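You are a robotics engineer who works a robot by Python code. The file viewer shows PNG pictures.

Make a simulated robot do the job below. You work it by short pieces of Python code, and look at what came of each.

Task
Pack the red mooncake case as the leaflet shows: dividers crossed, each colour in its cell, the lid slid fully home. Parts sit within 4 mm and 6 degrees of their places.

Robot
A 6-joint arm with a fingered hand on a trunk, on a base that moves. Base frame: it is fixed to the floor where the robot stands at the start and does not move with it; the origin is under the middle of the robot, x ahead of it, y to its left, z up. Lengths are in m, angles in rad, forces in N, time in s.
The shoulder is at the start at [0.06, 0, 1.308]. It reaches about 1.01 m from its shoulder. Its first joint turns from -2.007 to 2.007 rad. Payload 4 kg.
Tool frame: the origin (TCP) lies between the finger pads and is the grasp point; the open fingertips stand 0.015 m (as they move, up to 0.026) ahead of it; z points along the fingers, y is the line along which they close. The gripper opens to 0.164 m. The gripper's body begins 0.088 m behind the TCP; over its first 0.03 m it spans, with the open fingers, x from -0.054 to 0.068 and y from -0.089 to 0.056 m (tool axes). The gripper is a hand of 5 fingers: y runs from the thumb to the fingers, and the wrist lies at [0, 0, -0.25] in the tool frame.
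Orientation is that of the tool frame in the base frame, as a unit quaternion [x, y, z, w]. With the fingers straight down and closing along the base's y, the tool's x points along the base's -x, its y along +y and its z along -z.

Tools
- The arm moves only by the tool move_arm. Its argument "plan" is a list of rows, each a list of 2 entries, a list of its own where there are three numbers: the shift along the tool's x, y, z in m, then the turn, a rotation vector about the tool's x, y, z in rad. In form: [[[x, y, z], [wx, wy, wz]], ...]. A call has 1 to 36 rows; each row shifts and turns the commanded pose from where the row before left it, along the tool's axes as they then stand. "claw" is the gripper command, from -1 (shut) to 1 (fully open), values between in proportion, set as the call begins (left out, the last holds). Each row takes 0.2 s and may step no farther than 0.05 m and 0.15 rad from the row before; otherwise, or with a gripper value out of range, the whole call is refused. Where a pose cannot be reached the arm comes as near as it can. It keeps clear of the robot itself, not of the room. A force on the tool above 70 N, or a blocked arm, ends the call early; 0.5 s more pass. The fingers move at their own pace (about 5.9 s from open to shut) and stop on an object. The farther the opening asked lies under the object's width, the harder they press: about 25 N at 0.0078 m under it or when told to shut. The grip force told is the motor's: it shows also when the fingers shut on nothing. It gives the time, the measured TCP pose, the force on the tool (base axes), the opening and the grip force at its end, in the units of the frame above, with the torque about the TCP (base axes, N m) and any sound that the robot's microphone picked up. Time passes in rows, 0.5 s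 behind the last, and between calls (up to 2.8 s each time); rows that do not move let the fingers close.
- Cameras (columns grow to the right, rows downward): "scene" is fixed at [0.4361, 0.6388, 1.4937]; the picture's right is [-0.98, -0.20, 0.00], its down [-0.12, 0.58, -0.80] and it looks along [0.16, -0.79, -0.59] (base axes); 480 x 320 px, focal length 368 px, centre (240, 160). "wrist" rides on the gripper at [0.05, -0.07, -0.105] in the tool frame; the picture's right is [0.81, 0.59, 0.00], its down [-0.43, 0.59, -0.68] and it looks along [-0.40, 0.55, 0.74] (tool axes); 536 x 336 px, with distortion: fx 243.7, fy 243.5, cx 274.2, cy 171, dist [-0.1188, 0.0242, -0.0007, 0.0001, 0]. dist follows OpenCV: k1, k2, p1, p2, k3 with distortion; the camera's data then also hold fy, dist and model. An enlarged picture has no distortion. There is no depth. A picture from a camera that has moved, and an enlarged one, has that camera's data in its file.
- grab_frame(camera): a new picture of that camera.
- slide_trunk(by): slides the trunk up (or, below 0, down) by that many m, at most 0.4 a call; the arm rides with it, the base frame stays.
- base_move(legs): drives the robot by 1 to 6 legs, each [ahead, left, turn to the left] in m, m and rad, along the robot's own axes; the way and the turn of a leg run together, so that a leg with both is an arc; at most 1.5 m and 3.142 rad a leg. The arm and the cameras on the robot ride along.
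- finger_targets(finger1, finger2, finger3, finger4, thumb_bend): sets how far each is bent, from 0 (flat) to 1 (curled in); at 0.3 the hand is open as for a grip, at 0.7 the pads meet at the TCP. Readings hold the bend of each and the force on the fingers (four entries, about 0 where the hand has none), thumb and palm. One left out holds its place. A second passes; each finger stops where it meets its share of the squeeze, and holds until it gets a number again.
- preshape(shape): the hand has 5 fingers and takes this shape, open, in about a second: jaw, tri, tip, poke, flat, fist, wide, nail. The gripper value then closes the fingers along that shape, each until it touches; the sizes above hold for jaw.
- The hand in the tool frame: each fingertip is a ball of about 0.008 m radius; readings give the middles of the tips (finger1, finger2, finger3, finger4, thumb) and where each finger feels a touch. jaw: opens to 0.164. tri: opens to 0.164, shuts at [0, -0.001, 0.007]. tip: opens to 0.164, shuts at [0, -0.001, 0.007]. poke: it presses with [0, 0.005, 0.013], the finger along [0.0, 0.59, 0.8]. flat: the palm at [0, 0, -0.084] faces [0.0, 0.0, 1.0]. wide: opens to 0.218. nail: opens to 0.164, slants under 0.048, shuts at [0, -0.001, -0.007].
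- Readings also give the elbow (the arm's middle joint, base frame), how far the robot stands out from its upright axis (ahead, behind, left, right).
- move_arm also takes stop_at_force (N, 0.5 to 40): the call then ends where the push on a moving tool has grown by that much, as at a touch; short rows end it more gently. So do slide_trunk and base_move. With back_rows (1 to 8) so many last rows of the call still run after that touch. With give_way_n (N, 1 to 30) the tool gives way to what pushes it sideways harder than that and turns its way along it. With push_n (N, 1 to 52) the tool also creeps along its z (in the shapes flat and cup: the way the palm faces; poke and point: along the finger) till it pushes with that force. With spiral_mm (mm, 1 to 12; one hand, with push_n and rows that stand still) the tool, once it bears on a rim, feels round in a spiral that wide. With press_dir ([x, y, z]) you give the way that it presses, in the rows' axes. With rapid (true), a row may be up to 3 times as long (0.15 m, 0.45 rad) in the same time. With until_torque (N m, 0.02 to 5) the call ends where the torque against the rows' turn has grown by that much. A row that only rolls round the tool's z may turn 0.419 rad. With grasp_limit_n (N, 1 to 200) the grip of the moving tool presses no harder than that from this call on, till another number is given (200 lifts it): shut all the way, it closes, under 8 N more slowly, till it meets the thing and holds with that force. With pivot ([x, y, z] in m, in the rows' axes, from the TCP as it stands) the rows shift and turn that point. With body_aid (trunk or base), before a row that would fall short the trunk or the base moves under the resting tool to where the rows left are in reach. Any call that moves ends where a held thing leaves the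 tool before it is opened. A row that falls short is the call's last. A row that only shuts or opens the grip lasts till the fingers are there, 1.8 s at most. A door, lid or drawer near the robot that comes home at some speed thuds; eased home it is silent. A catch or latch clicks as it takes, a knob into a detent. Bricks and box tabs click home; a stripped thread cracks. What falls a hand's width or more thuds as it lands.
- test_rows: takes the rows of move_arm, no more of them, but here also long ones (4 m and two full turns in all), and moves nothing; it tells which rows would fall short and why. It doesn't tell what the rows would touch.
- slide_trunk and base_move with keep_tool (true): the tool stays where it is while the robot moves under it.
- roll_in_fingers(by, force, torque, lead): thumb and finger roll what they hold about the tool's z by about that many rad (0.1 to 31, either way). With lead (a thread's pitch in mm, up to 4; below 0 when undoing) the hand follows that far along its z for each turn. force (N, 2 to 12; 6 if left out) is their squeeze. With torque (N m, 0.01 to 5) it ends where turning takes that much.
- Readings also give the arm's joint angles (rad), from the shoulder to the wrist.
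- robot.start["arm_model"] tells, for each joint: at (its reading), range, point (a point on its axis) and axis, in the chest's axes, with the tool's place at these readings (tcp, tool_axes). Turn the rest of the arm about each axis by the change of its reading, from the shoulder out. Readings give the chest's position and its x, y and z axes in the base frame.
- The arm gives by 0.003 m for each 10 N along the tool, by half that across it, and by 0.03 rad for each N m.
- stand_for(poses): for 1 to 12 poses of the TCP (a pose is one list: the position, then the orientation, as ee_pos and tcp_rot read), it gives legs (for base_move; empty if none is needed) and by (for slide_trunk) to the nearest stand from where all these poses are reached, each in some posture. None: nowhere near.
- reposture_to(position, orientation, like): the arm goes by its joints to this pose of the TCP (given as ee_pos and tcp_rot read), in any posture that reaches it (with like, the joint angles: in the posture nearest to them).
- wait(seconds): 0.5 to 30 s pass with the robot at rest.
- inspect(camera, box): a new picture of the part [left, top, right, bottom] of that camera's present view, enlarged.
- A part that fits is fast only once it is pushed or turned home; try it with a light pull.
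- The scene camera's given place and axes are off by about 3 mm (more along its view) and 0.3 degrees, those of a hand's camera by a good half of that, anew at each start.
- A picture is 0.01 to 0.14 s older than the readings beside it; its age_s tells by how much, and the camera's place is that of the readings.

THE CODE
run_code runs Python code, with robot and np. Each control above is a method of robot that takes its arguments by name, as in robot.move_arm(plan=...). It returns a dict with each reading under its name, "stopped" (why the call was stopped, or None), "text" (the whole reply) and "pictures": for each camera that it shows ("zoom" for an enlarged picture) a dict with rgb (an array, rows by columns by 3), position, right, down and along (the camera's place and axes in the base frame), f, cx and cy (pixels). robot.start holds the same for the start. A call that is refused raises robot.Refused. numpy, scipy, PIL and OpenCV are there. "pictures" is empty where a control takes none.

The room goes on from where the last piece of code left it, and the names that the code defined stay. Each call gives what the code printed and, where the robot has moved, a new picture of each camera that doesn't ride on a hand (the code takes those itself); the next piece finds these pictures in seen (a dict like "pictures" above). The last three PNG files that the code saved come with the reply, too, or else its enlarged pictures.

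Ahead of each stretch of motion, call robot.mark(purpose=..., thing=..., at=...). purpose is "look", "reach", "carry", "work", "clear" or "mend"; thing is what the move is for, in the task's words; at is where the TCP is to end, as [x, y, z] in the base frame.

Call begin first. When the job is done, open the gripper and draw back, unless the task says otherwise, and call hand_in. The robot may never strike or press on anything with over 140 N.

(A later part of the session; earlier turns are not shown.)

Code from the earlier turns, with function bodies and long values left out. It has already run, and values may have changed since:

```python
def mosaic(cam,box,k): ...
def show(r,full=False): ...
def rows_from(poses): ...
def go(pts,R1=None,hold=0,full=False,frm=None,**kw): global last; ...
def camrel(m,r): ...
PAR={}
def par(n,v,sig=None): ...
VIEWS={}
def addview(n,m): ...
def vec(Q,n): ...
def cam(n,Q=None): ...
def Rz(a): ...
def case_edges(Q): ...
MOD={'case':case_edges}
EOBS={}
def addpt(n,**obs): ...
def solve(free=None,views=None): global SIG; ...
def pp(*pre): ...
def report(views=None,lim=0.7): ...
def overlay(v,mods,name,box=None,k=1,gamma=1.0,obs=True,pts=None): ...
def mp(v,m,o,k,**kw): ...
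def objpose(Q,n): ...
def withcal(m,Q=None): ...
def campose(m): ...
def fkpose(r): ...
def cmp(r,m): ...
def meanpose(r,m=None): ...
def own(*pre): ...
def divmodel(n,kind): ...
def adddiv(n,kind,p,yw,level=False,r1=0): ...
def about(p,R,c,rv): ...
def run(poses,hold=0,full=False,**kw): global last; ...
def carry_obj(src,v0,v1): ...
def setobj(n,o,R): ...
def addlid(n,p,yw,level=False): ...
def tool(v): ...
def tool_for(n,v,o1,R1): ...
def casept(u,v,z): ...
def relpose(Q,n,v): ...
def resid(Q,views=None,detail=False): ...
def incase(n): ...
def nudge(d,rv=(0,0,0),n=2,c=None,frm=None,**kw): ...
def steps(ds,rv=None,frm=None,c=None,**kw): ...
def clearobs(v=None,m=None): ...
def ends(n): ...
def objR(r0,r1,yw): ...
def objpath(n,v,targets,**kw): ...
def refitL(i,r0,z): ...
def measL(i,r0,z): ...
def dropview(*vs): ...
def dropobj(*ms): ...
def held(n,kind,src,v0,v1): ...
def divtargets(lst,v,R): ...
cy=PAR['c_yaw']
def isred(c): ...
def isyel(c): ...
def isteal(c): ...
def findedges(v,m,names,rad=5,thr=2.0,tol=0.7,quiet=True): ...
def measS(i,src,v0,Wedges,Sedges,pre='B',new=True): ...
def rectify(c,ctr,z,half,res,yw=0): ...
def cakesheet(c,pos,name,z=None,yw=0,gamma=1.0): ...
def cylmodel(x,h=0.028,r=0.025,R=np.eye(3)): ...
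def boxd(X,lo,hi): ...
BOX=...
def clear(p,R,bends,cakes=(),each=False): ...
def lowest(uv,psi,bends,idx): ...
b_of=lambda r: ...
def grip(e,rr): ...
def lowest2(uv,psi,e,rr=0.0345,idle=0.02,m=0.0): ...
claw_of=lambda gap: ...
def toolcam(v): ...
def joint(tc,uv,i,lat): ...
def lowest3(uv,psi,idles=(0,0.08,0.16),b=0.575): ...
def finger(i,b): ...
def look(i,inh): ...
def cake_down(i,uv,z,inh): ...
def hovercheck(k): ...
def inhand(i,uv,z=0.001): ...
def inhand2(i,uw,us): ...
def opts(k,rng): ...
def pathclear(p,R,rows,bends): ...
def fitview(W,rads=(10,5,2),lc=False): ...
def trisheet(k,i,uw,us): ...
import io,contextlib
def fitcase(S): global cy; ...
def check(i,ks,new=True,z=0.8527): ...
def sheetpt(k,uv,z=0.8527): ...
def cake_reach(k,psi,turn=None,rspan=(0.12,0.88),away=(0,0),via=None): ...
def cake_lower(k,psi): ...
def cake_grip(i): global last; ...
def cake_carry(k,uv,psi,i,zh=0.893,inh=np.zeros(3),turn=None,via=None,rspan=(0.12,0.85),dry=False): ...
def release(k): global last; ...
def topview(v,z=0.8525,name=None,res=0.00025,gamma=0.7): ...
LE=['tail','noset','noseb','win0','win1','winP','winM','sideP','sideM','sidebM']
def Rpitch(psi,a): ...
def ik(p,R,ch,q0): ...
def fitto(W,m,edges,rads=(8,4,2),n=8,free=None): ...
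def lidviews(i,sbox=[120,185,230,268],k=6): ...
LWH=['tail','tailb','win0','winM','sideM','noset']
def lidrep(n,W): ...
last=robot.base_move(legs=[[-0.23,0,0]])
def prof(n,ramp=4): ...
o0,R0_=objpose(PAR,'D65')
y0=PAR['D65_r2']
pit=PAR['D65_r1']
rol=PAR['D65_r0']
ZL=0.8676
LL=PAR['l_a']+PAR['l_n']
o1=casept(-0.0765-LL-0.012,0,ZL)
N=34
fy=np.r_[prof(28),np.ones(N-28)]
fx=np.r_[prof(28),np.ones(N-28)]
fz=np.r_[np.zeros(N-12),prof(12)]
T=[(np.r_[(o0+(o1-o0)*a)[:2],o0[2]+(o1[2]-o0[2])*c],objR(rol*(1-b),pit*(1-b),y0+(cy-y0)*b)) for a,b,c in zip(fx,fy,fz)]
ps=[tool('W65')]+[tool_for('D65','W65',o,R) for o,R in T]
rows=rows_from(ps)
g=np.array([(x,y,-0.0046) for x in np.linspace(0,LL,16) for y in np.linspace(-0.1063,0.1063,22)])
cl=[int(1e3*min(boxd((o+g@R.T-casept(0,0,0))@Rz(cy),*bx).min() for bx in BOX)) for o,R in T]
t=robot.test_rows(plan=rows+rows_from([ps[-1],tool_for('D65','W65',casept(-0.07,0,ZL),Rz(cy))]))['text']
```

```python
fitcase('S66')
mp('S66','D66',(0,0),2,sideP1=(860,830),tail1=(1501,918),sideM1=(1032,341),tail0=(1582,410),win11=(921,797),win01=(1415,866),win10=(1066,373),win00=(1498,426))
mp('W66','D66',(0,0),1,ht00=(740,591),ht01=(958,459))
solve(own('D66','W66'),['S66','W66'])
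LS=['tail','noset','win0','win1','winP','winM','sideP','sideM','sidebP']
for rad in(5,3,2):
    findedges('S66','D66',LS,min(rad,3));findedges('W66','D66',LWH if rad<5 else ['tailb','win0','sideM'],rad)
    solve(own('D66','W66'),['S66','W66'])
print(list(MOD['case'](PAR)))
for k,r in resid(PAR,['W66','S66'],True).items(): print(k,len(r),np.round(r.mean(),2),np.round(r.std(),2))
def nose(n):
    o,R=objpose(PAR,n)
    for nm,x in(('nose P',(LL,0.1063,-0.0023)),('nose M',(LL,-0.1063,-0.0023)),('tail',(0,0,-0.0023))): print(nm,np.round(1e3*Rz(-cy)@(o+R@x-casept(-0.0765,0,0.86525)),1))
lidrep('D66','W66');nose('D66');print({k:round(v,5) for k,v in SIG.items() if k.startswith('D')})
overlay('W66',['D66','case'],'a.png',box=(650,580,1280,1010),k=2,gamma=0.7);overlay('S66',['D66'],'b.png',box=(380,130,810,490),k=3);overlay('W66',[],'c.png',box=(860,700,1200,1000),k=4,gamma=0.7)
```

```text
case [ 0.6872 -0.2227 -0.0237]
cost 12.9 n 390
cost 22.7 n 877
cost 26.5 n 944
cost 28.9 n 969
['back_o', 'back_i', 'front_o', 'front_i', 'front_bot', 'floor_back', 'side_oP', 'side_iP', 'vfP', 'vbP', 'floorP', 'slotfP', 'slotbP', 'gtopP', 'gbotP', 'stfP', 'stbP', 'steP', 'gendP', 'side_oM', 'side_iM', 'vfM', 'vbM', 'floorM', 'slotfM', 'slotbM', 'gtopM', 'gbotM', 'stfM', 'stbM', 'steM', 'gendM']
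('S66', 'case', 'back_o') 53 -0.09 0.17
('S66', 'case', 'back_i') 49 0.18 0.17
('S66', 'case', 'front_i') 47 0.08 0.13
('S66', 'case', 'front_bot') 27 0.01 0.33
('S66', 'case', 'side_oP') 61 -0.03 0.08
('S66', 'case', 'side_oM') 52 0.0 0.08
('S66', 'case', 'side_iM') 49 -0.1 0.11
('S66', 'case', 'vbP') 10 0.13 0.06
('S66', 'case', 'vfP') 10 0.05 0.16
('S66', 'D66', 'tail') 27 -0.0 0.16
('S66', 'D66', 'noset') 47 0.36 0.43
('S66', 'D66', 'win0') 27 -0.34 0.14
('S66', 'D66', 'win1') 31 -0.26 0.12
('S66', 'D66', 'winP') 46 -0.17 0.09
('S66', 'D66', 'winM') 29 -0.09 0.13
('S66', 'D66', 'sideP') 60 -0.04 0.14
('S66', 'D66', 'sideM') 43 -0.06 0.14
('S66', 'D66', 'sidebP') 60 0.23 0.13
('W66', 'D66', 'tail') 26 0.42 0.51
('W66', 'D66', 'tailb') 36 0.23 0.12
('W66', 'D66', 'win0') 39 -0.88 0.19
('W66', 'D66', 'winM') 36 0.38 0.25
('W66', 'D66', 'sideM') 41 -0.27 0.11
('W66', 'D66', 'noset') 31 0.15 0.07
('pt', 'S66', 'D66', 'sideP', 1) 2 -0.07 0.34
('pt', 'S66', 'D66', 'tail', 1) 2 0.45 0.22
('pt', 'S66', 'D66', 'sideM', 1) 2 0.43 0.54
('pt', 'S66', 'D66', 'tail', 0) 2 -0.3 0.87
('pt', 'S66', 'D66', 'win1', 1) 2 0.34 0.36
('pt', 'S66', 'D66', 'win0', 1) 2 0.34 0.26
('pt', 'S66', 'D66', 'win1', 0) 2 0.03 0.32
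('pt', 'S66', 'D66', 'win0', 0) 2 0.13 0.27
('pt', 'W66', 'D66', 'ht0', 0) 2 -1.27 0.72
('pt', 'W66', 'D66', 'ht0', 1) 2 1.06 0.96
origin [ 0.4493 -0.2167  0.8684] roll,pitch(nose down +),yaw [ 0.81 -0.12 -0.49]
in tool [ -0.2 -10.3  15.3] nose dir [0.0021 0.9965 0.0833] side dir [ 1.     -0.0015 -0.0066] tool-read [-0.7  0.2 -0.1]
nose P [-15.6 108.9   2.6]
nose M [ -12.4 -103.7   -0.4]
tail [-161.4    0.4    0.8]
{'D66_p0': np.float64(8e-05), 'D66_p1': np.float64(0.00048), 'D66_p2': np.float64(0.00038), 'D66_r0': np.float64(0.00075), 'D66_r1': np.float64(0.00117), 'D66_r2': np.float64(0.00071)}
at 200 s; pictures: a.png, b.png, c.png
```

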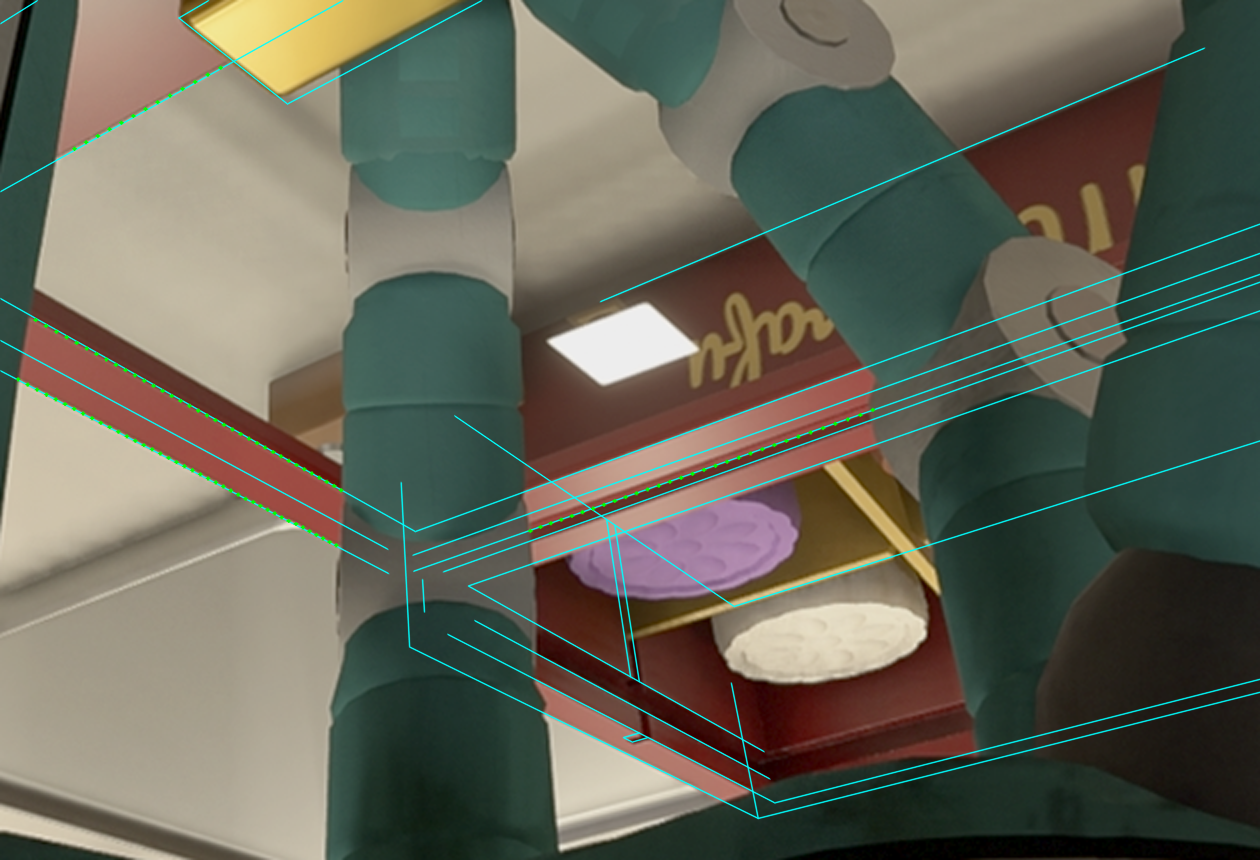

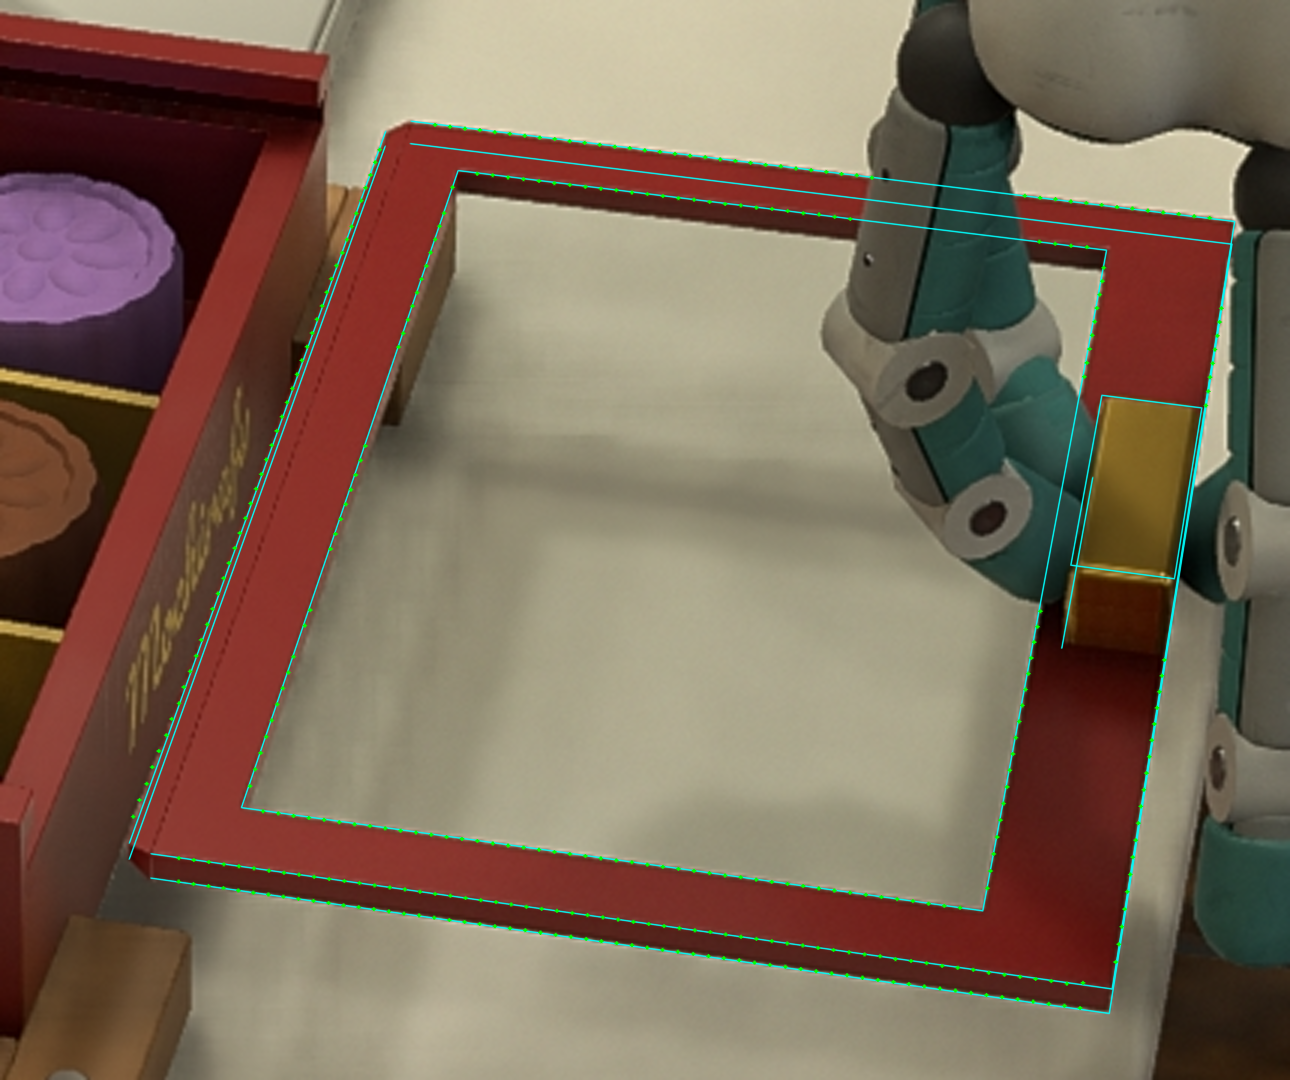

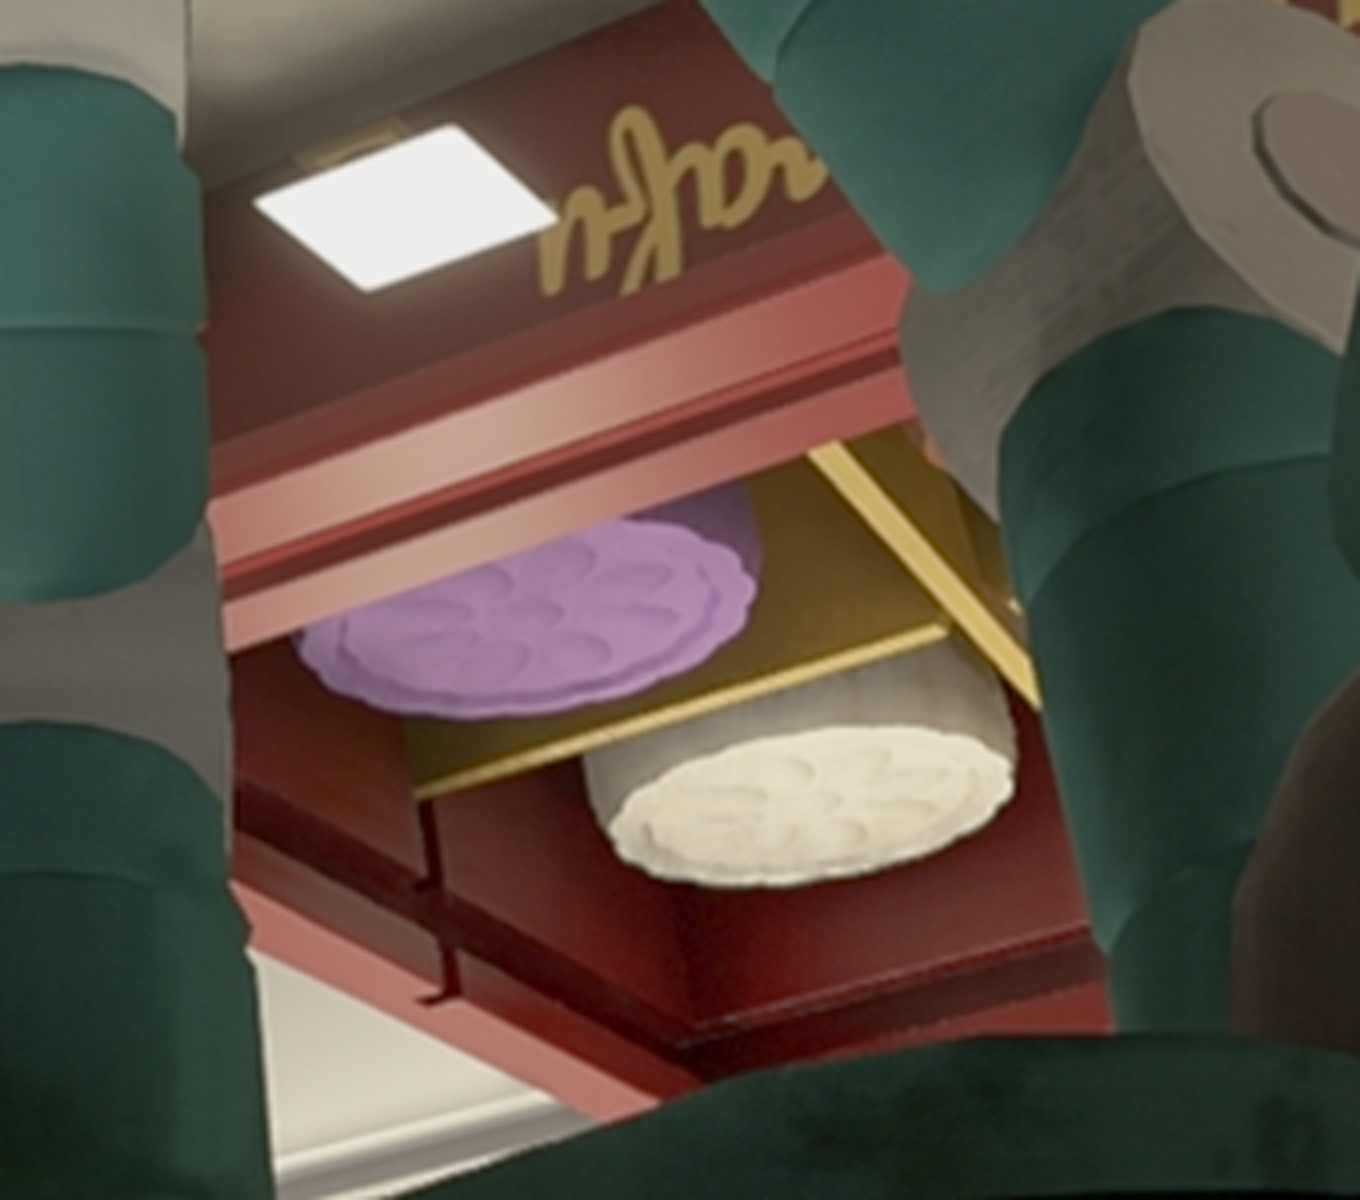

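```python
CW=['front_o','front_i','side_oM','side_iM','gtopM','gbotM']
for rad in(2.5,2):
    findedges('W66','case',CW,rad);solve(own('D66','W66'),['S66','W66'])
for k,r in resid(PAR,['W66'],True).items(): print(k,len(r),np.round(r.mean(),2),np.round(r.std(),2))
lidrep('D66','W66');nose('D66');print({k:round(float(v),5) for k,v in SIG.items() if k.startswith('D')})
# refine the lid's shape over all views as a cross-check
bak=dict(PAR);EOBS.pop(('W62','D1','win1'),None)
fr=lambda k:own('D66','W66','D64','W64','W61','W62')(k) or k in('D1_p0','D1_p1','D1_r2','l_b','l_a','l_w0','l_w1','l_wb','l_t','l_n')
solve(fr,['S60','W61','W62','S64','W64','S66','W66'])
print({k:round(v,4) for k,v in PAR.items() if k.startswith('l_')})
lidrep('D66','W66');nose('D66')
for k,r in resid(PAR,['W66','S66'],True).items(): print(k,len(r),np.round(r.mean(),2),np.round(r.std(),2))
```

```text
cost 32.5 n 1117
cost 32.5 n 1113
('W66', 'D66', 'tail') 26 0.41 0.51
('W66', 'D66', 'tailb') 36 0.2 0.12
('W66', 'D66', 'win0') 39 -0.86 0.18
('W66', 'D66', 'winM') 36 0.35 0.28
('W66', 'D66', 'sideM') 41 -0.32 0.13
('W66', 'D66', 'noset') 31 0.07 0.07
('W66', 'case', 'front_o') 31 -0.11 0.13
('W66', 'case', 'front_i') 22 0.28 0.17
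('W66', 'case', 'side_oM') 18 -0.18 0.13
('W66', 'case', 'side_iM') 24 0.13 0.16
('W66', 'case', 'gtopM') 25 -0.11 0.16
('W66', 'case', 'gbotM') 24 0.23 0.21
('pt', 'W66', 'D66', 'ht0', 0) 2 -1.29 0.8
('pt', 'W66', 'D66', 'ht0', 1) 2 1.0 0.99
origin [ 0.4494 -0.2174  0.8679] roll,pitch(nose down +),yaw [ 0.79 -0.11 -0.5 ]
in tool [ -0.2 -10.2  15.3] nose dir [0.0019 0.9966 0.0828] side dir [ 1.     -0.0014 -0.0063] tool-read [-0.7 -0.4 -0.5]
nose P [-15.5 108.2   2.1]
nose M [ -12.3 -104.3   -0.8]
tail [-161.3   -0.2    0.3]
{'D66_p0': 7e-05, 'D66_p1': 0.00022, 'D66_p2': 0.00019, 'D66_r0': 0.00065, 'D66_r1': 0.00113, 'D66_r2': 0.0007}
cost 74.9 n 2785
{'l_b': 0.1063, 'l_a': 0.1435, 'l_n': 0.004, 'l_c': 0.0028, 'l_t': 0.0047, 'l_zt': 0.0009, 'l_zb': 0.0007, 'l_w0': 0.0202, 'l_w1': 0.1326, 'l_wb': 0.0924, 'l_h0': 0.0, 'l_h1': 0.016, 'l_hb': 0.024, 'l_hh': 0.016}
origin [ 0.4495 -0.2173  0.868 ] roll,pitch(nose down +),yaw [ 0.82 -0.06 -0.48]
in tool [ -0.1 -10.3  15.1] nose dir [0.0026 0.9965 0.0838] side dir [ 1.     -0.002  -0.0073] tool-read [-0.5 -0.4 -0.6]
nose P [-15.4 108.4   2.2]
nose M [ -12.2 -104.2   -0.9]
tail [-161.3   -0.2    0.5]
('S66', 'case', 'back_o') 53 -0.09 0.17
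('S66', 'case', 'back_i') 49 0.18 0.17
('S66', 'case', 'front_i') 47 0.08 0.13
('S66', 'case', 'front_bot') 27 0.01 0.33
('S66', 'case', 'side_oP') 61 -0.03 0.08
('S66', 'case', 'side_oM') 52 0.0 0.08
('S66', 'case', 'side_iM') 49 -0.1 0.11
('S66', 'case', 'vbP') 10 0.13 0.06
('S66', 'case', 'vfP') 10 0.05 0.16
('S66', 'D66', 'tail') 27 -0.28 0.17
('S66', 'D66', 'noset') 47 0.26 0.44
('S66', 'D66', 'win0') 27 0.08 0.17
('S66', 'D66', 'win1') 31 -0.26 0.11
('S66', 'D66', 'winP') 46 -0.03 0.05
('S66', 'D66', 'winM') 29 -0.05 0.08
('S66', 'D66', 'sideP') 60 -0.18 0.18
('S66', 'D66', 'sideM') 43 0.15 0.07
('S66', 'D66', 'sidebP') 60 0.22 0.06
('W66', 'D66', 'tail') 26 0.0 0.53
('W66', 'D66', 'tailb') 36 0.08 0.13
('W66', 'D66', 'win0') 39 -0.04 0.14
('W66', 'D66', 'winM') 36 0.08 0.19
('W66', 'D66', 'sideM') 41 -0.16 0.1
('W66', 'D66', 'noset') 31 -0.08 0.07
('W66', 'case', 'front_o') 31 -0.13 0.13
('W66', 'case', 'front_i') 22 0.25 0.16
('W66', 'case', 'side_oM') 18 -0.17 0.14
('W66', 'case', 'side_iM') 24 0.13 0.17
('W66', 'case', 'gtopM') 25 -0.09 0.18
('W66', 'case', 'gbotM') 24 0.26 0.2
('pt', 'S66', 'D66', 'sideP', 1) 2 0.0 0.37
('pt', 'S66', 'D66', 'tail', 1) 2 0.18 0.15
('pt', 'S66', 'D66', 'sideM', 1) 2 0.56 0.33
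('pt', 'S66', 'D66', 'tail', 0) 2 -0.46 0.7
('pt', 'S66', 'D66', 'win1', 1) 2 0.44 0.52
('pt', 'S66', 'D66', 'win0', 1) 2 0.62 0.06
('pt', 'S66', 'D66', 'win1', 0) 2 0.05 0.41
('pt', 'S66', 'D66', 'win0', 0) 2 0.28 0.06
('pt', 'W66', 'D66', 'ht0', 0) 2 -0.98 0.51
('pt', 'W66', 'D66', 'ht0', 1) 2 1.43 1.08
at 200 s; pictures: none, as the robot has not moved
```

```python
def lidfit(i,prev,sbox=[165,105,310,205],hp=None,LSx=None,LWx=None,CWx=None):
    W,S,n=f'W{i}',f'S{i}',f'D{i}'
    if W not in VIEWS: lidviews(i,sbox)
    addlid(n,carry_obj(f'D{prev}',f'W{prev}',W)[0],cy);setobj(n,*carry_obj(f'D{prev}',f'W{prev}',W))
    for rad in(5,3):
        findedges(W,n,['tailb','win0','sideM'],rad);findedges(W,'case',['side_oM'],rad+2)
        findedges(S,n,['tail','win0','winP','sideM','sidebP'],rad)
        with contextlib.redirect_stdout(io.StringIO()): solve(own(n,W),[S,W])
    for rad in(2.5,2):
        findedges(W,n,LWx or LWH,rad);findedges(W,'case',CWx or CW,rad);findedges(S,n,LSx or LS,rad);solve(own(n,W),[S,W])
    bad={k:(len(r),round(float(r.mean()),2)) for k,r in resid(PAR,[W,S],True).items() if abs(r.mean())>0.45};print('bad',bad)
    lidrep(n,W);nose(n)
robot.mark(purpose='work',thing='lid',at=list(map(float,casept(-0.0665,0,0.883))))
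o0,_=objpose(PAR,'D66');r0,r1,y0=[PAR['D66_r%d'%i] for i in range(3)];o1=casept(-0.0765-LL-0.003,0,ZL)
objpath('D66','W66',[(o0+(o1-o0)*a,objR(r0*(1-b),r1*(1-b),y0+(cy-y0)*b)) for a,b in((0.25,0.4),(0.6,0.8),(0.88,1),(1,1))],full=True)
lidfit(67,66)
overlay('W67',['D67','case'],'a.png',box=(650,380,1280,1010),k=2,gamma=0.7);overlay('S67',['D67'],'b.png',box=(360,130,790,490),k=3)
```

```text
t 201.4 p [ 0.4706 -0.2167  0.8841] psi -1.69 zax [ 0.0776 -0.0082 -0.997 ] F [0.1, 0.2, -1.1] T [0.02, 0.03, 0.02] gap 0.0177 ff 22.0 stopped None
  bend [0.27, 0.68, 0.67, 0.27, 0.66] forces [0.1, 12.2, 11.1, 0.0, 23.4, 0.0] 
  tips [[0.089, -0.0296, 0.0045], [0.0083, 0.0115, 0.0048], [-0.0103, 0.0112, 0.0058], [-0.0891, -0.0292, 0.0054], [0.0005, -0.0148, 0.0054]] 
  q [-0.143, 0.937, 0.0, 1.772, -0.052, 0.354, 0.218]
  extra {'touch': [None, [0.0087, 0.0065, 0.0048], [-0.0096, 0.0066, 0.0052], None, [-0.0005, -0.0112, 0.0061]], "joints allow a turn about the tool's z of": [2.793, -3.142]}
cost 9.8 n 690
cost 9.3 n 694
bad {}
origin [ 0.4605 -0.2169  0.8674] roll,pitch(nose down +),yaw [ 0.3   0.08 -1.16]
in tool [ -0.5 -10.   15.4] nose dir [0.0078 0.9966 0.0823] side dir [ 0.9999 -0.007  -0.0101] tool-read [-0.6 -0.2 -0.5]
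nose P [ -3.2 107.2   0.2]
nose M [  -2.4 -105.4   -0.9]
tail [-150.3    0.4   -0.1]
at 201 s; pictures: scene, a.png, b.png
```

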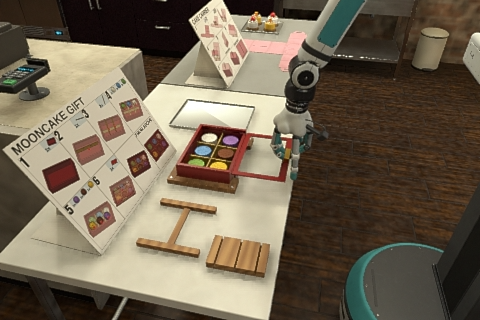

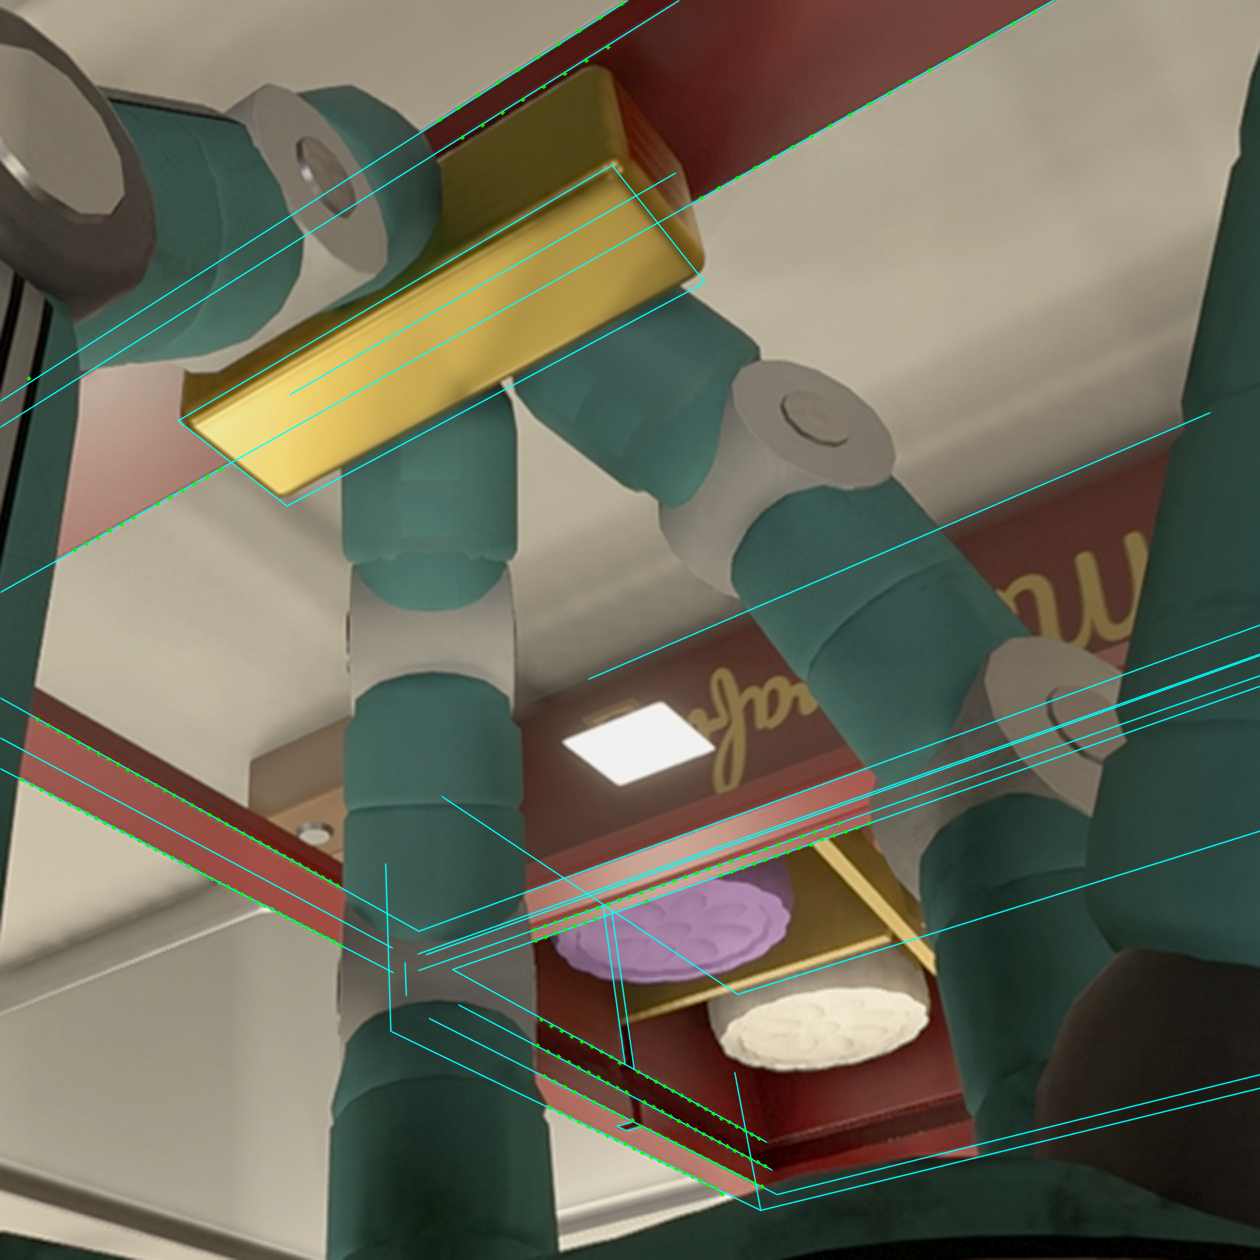

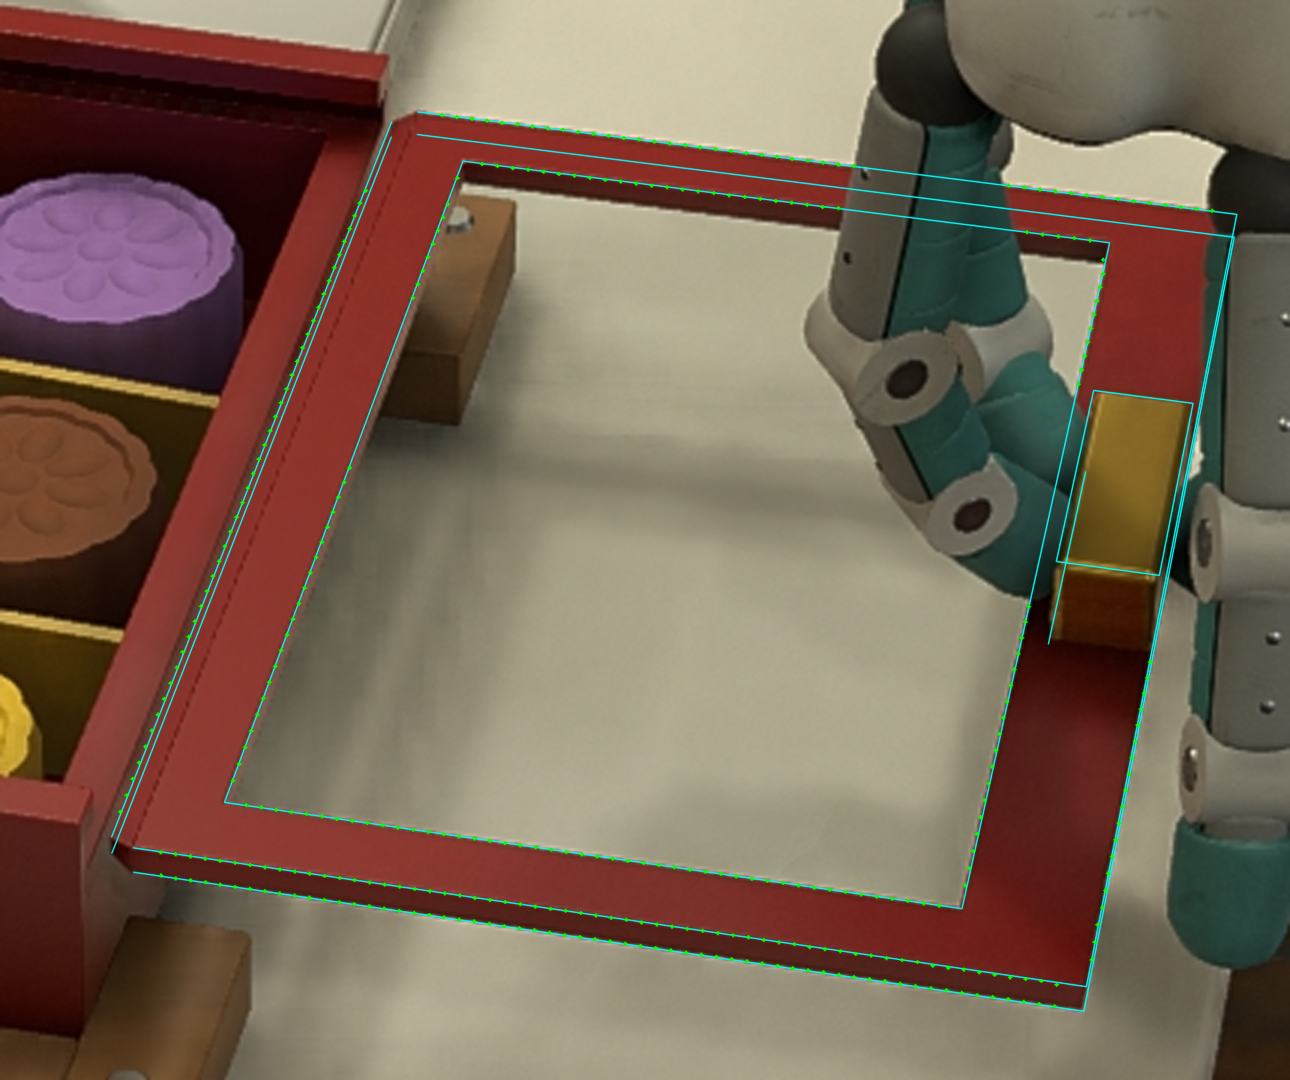

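```python
def slide(i,ds,fs,dz=0,dv=0,**kw):
    n=f'D{i}';o0,_=objpose(PAR,n);r0,r1,y0=[PAR[n+'_r%d'%j] for j in range(3)];u,v,z=Rz(-cy)@(o0-casept(0,0,0))
    fs=list(fs)+[fs[-1]]*(len(ds)-len(fs))
    return objpath(n,f'W{i}',[(casept(u+d,v+(dv-v)*b,z+(ZL+dz-z)*b),objR(r0*(1-b),r1*(1-b),y0+(cy-y0)*b)) for d,b in zip(ds,fs)],full=True,**kw)
slide(67,[0.002,0.0045,0.0075,0.011,0.015,0.02,0.025,0.03,0.035,0.04],[0.6,0.9],stop_at_force=4)
lidfit(68,67,CWx=['side_oM','side_iM','gtopM','gbotM'])
overlay('W68',['D68','case'],'a.png',box=(650,380,1280,1010),k=2,gamma=0.7);overlay('S68',[],'b.png',box=(280,130,710,490),k=3)
```

```text
t 203.9 p [ 0.51   -0.2183  0.8826] psi -1.58 zax [ 0.0874 -0.0182 -0.996 ] F [-0.2, -0.5, -1.2] T [-0.01, 0.06, 0.0] gap 0.0178 ff 22.4 stopped None
  bend [0.27, 0.68, 0.67, 0.27, 0.66] forces [0.0, 12.1, 11.0, 0.1, 23.0, 0.0] 
  tips [[0.089, -0.0296, 0.0045], [0.0083, 0.0115, 0.0048], [-0.0098, 0.0117, 0.0055], [-0.0891, -0.0292, 0.0054], [0.0, -0.0137, 0.0066]] 
  q [-0.134, 0.995, 0.0, 1.632, -0.063, 0.429, 0.215]
  extra {'touch': [None, [0.0088, 0.0065, 0.005], [-0.0108, 0.0057, 0.0051], None, [0.0004, -0.0101, 0.0057]], "joints allow a turn about the tool's z of": [2.793, -3.142]}
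cost 7.2 n 608
cost 7.2 n 620
bad {}
origin [ 0.5006 -0.2185  0.8676] roll,pitch(nose down +),yaw [-0.08 -0.13 -0.92]
in tool [ -0.3 -10.1  15.1] nose dir [0.0122 0.9963 0.0855] side dir [ 0.9999 -0.0113 -0.0116] tool-read [-0.3 -0.3  0.3]
nose P [ 36.6 107.2   0.3]
nose M [  38.2 -105.4    0.6]
tail [-110.1   -0.2    0.1]
at 204 s; pictures: scene, a.png, b.png
```

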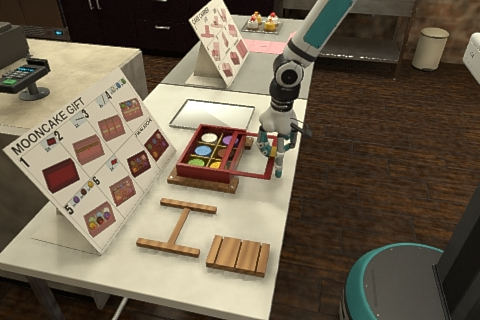

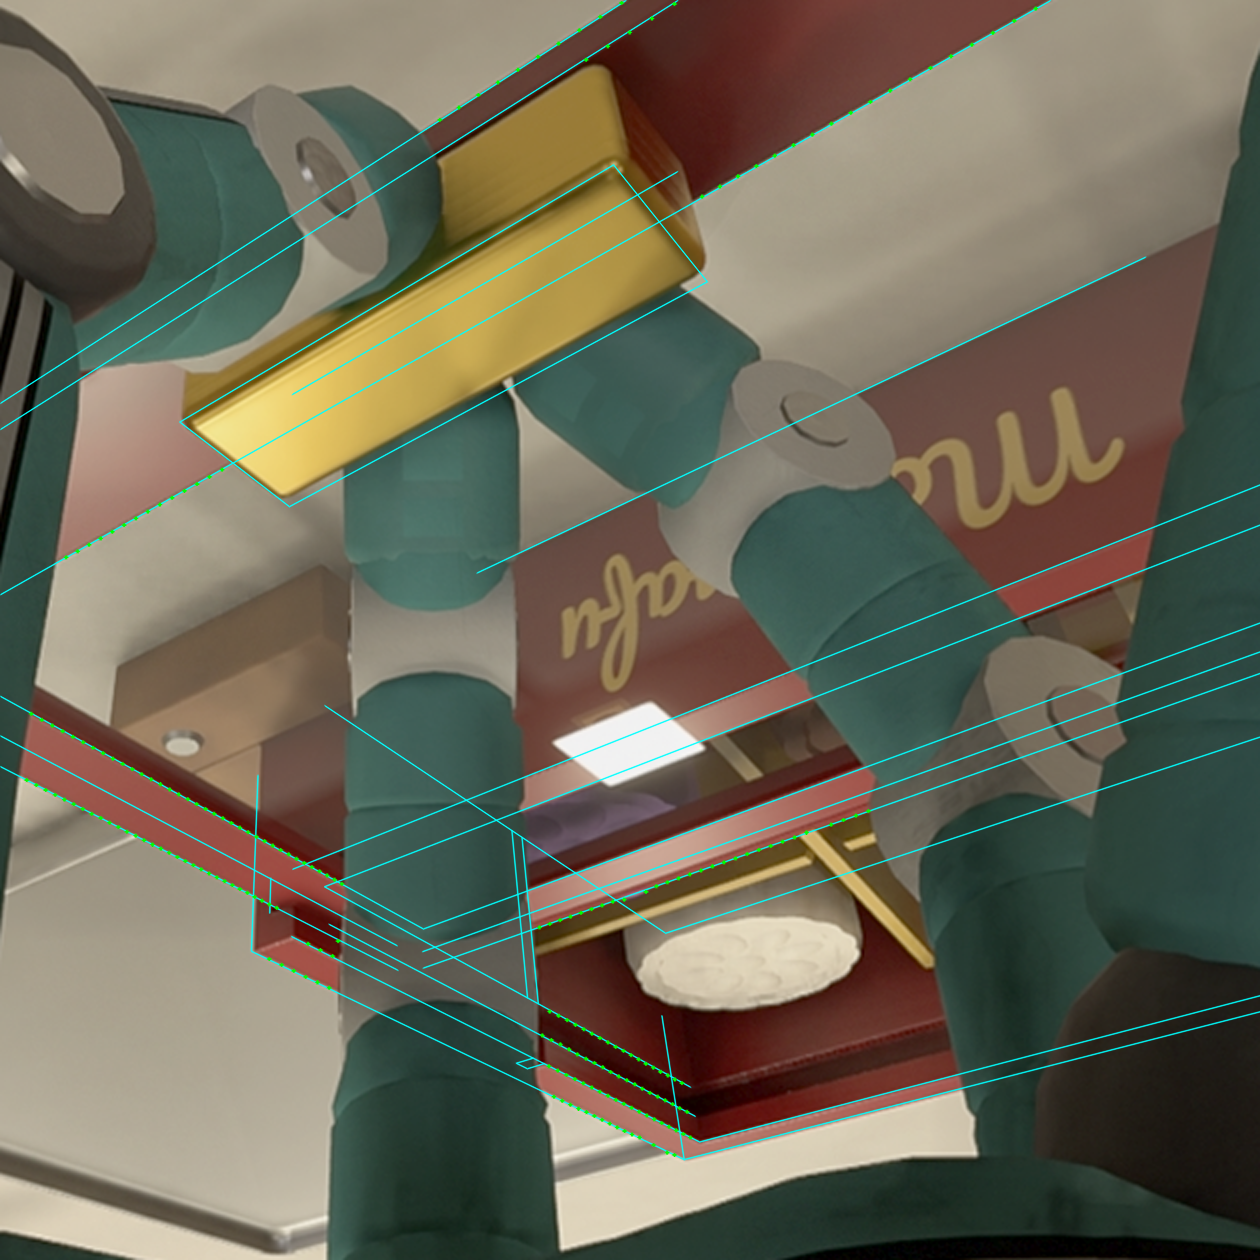

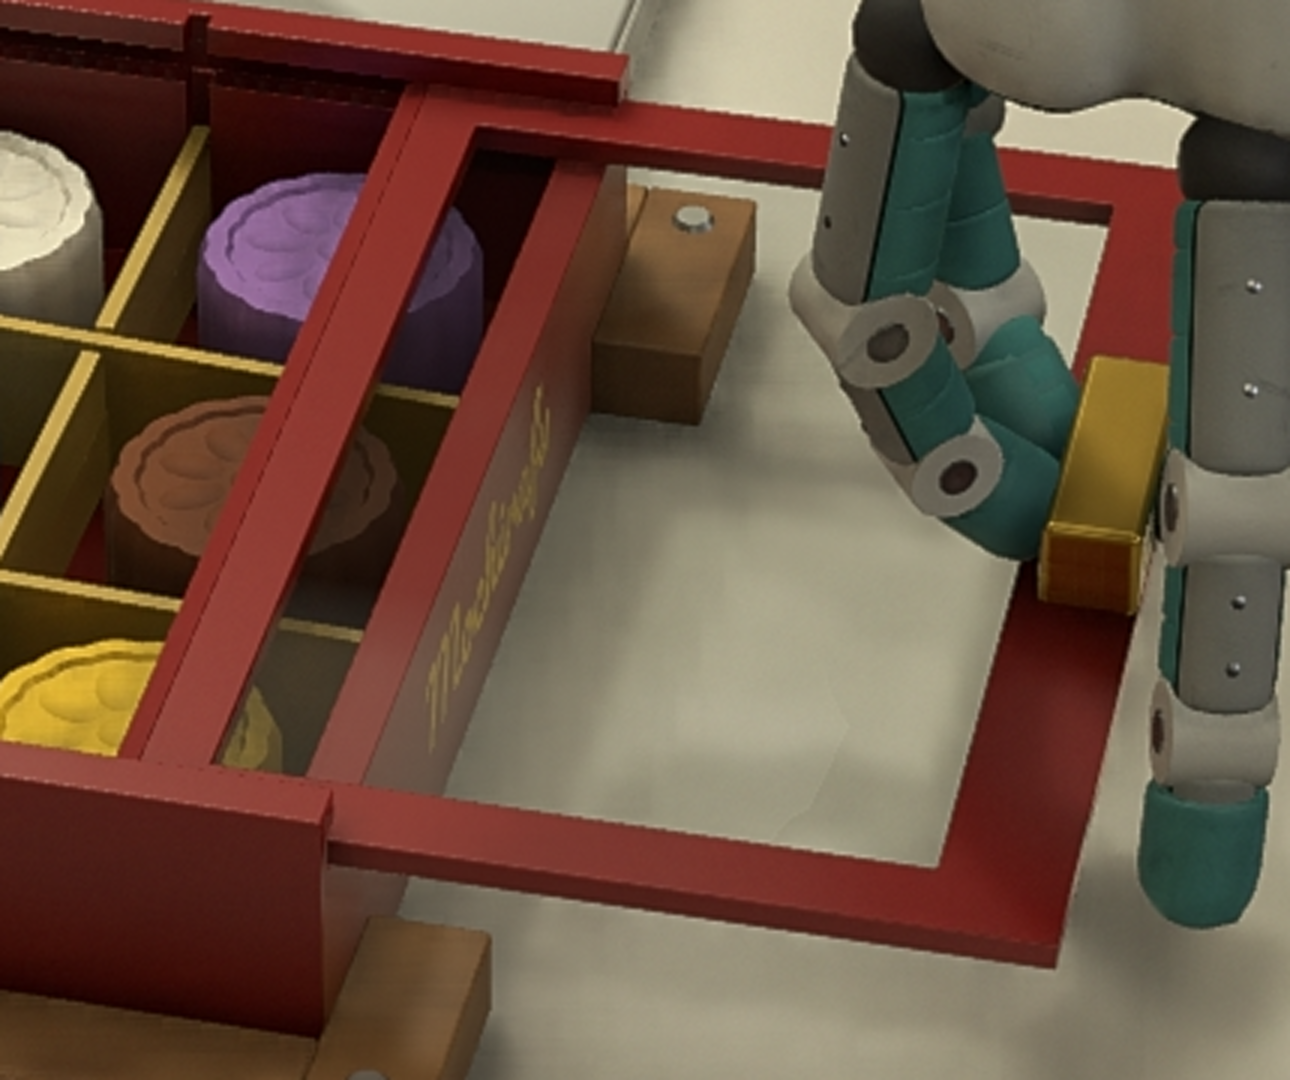

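```python
ds=list(np.arange(1,21)*0.005)+[0.1035,0.106,0.108,0.1095,0.111,0.1122,0.1134,0.1146,0.1158,0.117]
slide(68,ds,[0.2,0.4,0.6,0.8],dz=-0.0002,stop_at_force=8)
print(last['text'][-500:])
lidviews(69,[165,105,290,205]);fitcase('S69')
overlay('W69',[],'a.png',gamma=0.7);overlay('S69',[],'b.png',k=2)
```

```text
t 210.7 p [ 0.6237 -0.2205  0.8837] psi -2.08 zax [ 0.0803 -0.017  -0.9966] F [-2.5, 0.6, -0.5] T [0.01, 0.11, -0.03] gap 0.0178 ff 22.2 stopped stopped in row 30: the force on the tool changed by as much as was asked; the commanded pose now lies on the row's line, as far along as the tool got
  bend [0.27, 0.68, 0.68, 0.27, 0.66] forces [0.1, 10.8, 10.0, 0.0, 23.7, 0.0] 
  tips [[0.089, -0.0296, 0.0045], [0.0083, 0.0115, 0.0048], [-0.0086, 0.0116, 0.0046], [-0.0891, -0.0292, 0.0054], [0.0003, -0.0151, 0.0067]] 
  q [-0.11, 1.232, 0.0, 1.107, -0.038, 0.721, 0.171]
  extra {'touch': [None, [0.009, 0.0052, 0.0051], [-0.0086, 0.0057, 0.004], None, [-0.0005, -0.0107, 0.0066]], "joints allow a turn about the tool's z of": [2.793, -3.142], 'stopped in row 30': "the force on the tool changed by as much as was asked; the commanded pose now lies on the row's line, as far along as the tool got"}
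w: [0.2834, -0.2495, 1.3875]
joints allow a turn about the tool's z of: [2.793, -3.142]
trunk travel left (down, up): [-0.836, 0.154]
robot x, y, heading: [-0.1213, -0.2894, -0.003]
stands out: [0.793, 0.347, 0.308, 0.308]
chest position: [-0.1166, -0.2855, 1.3069]
chest axes: [[1.0, -0.0033, -0.0022], [0.0033, 1.0, -0.0012], [0.0022, 0.0012, 1.0]]
stopped in row 30: the force on the tool changed by as much as was asked; the commanded pose now lies on the row's line, as far along as the tool got
case [ 0.689  -0.2226 -0.0247]
at 211 s; pictures: scene, a.png, b.png
```

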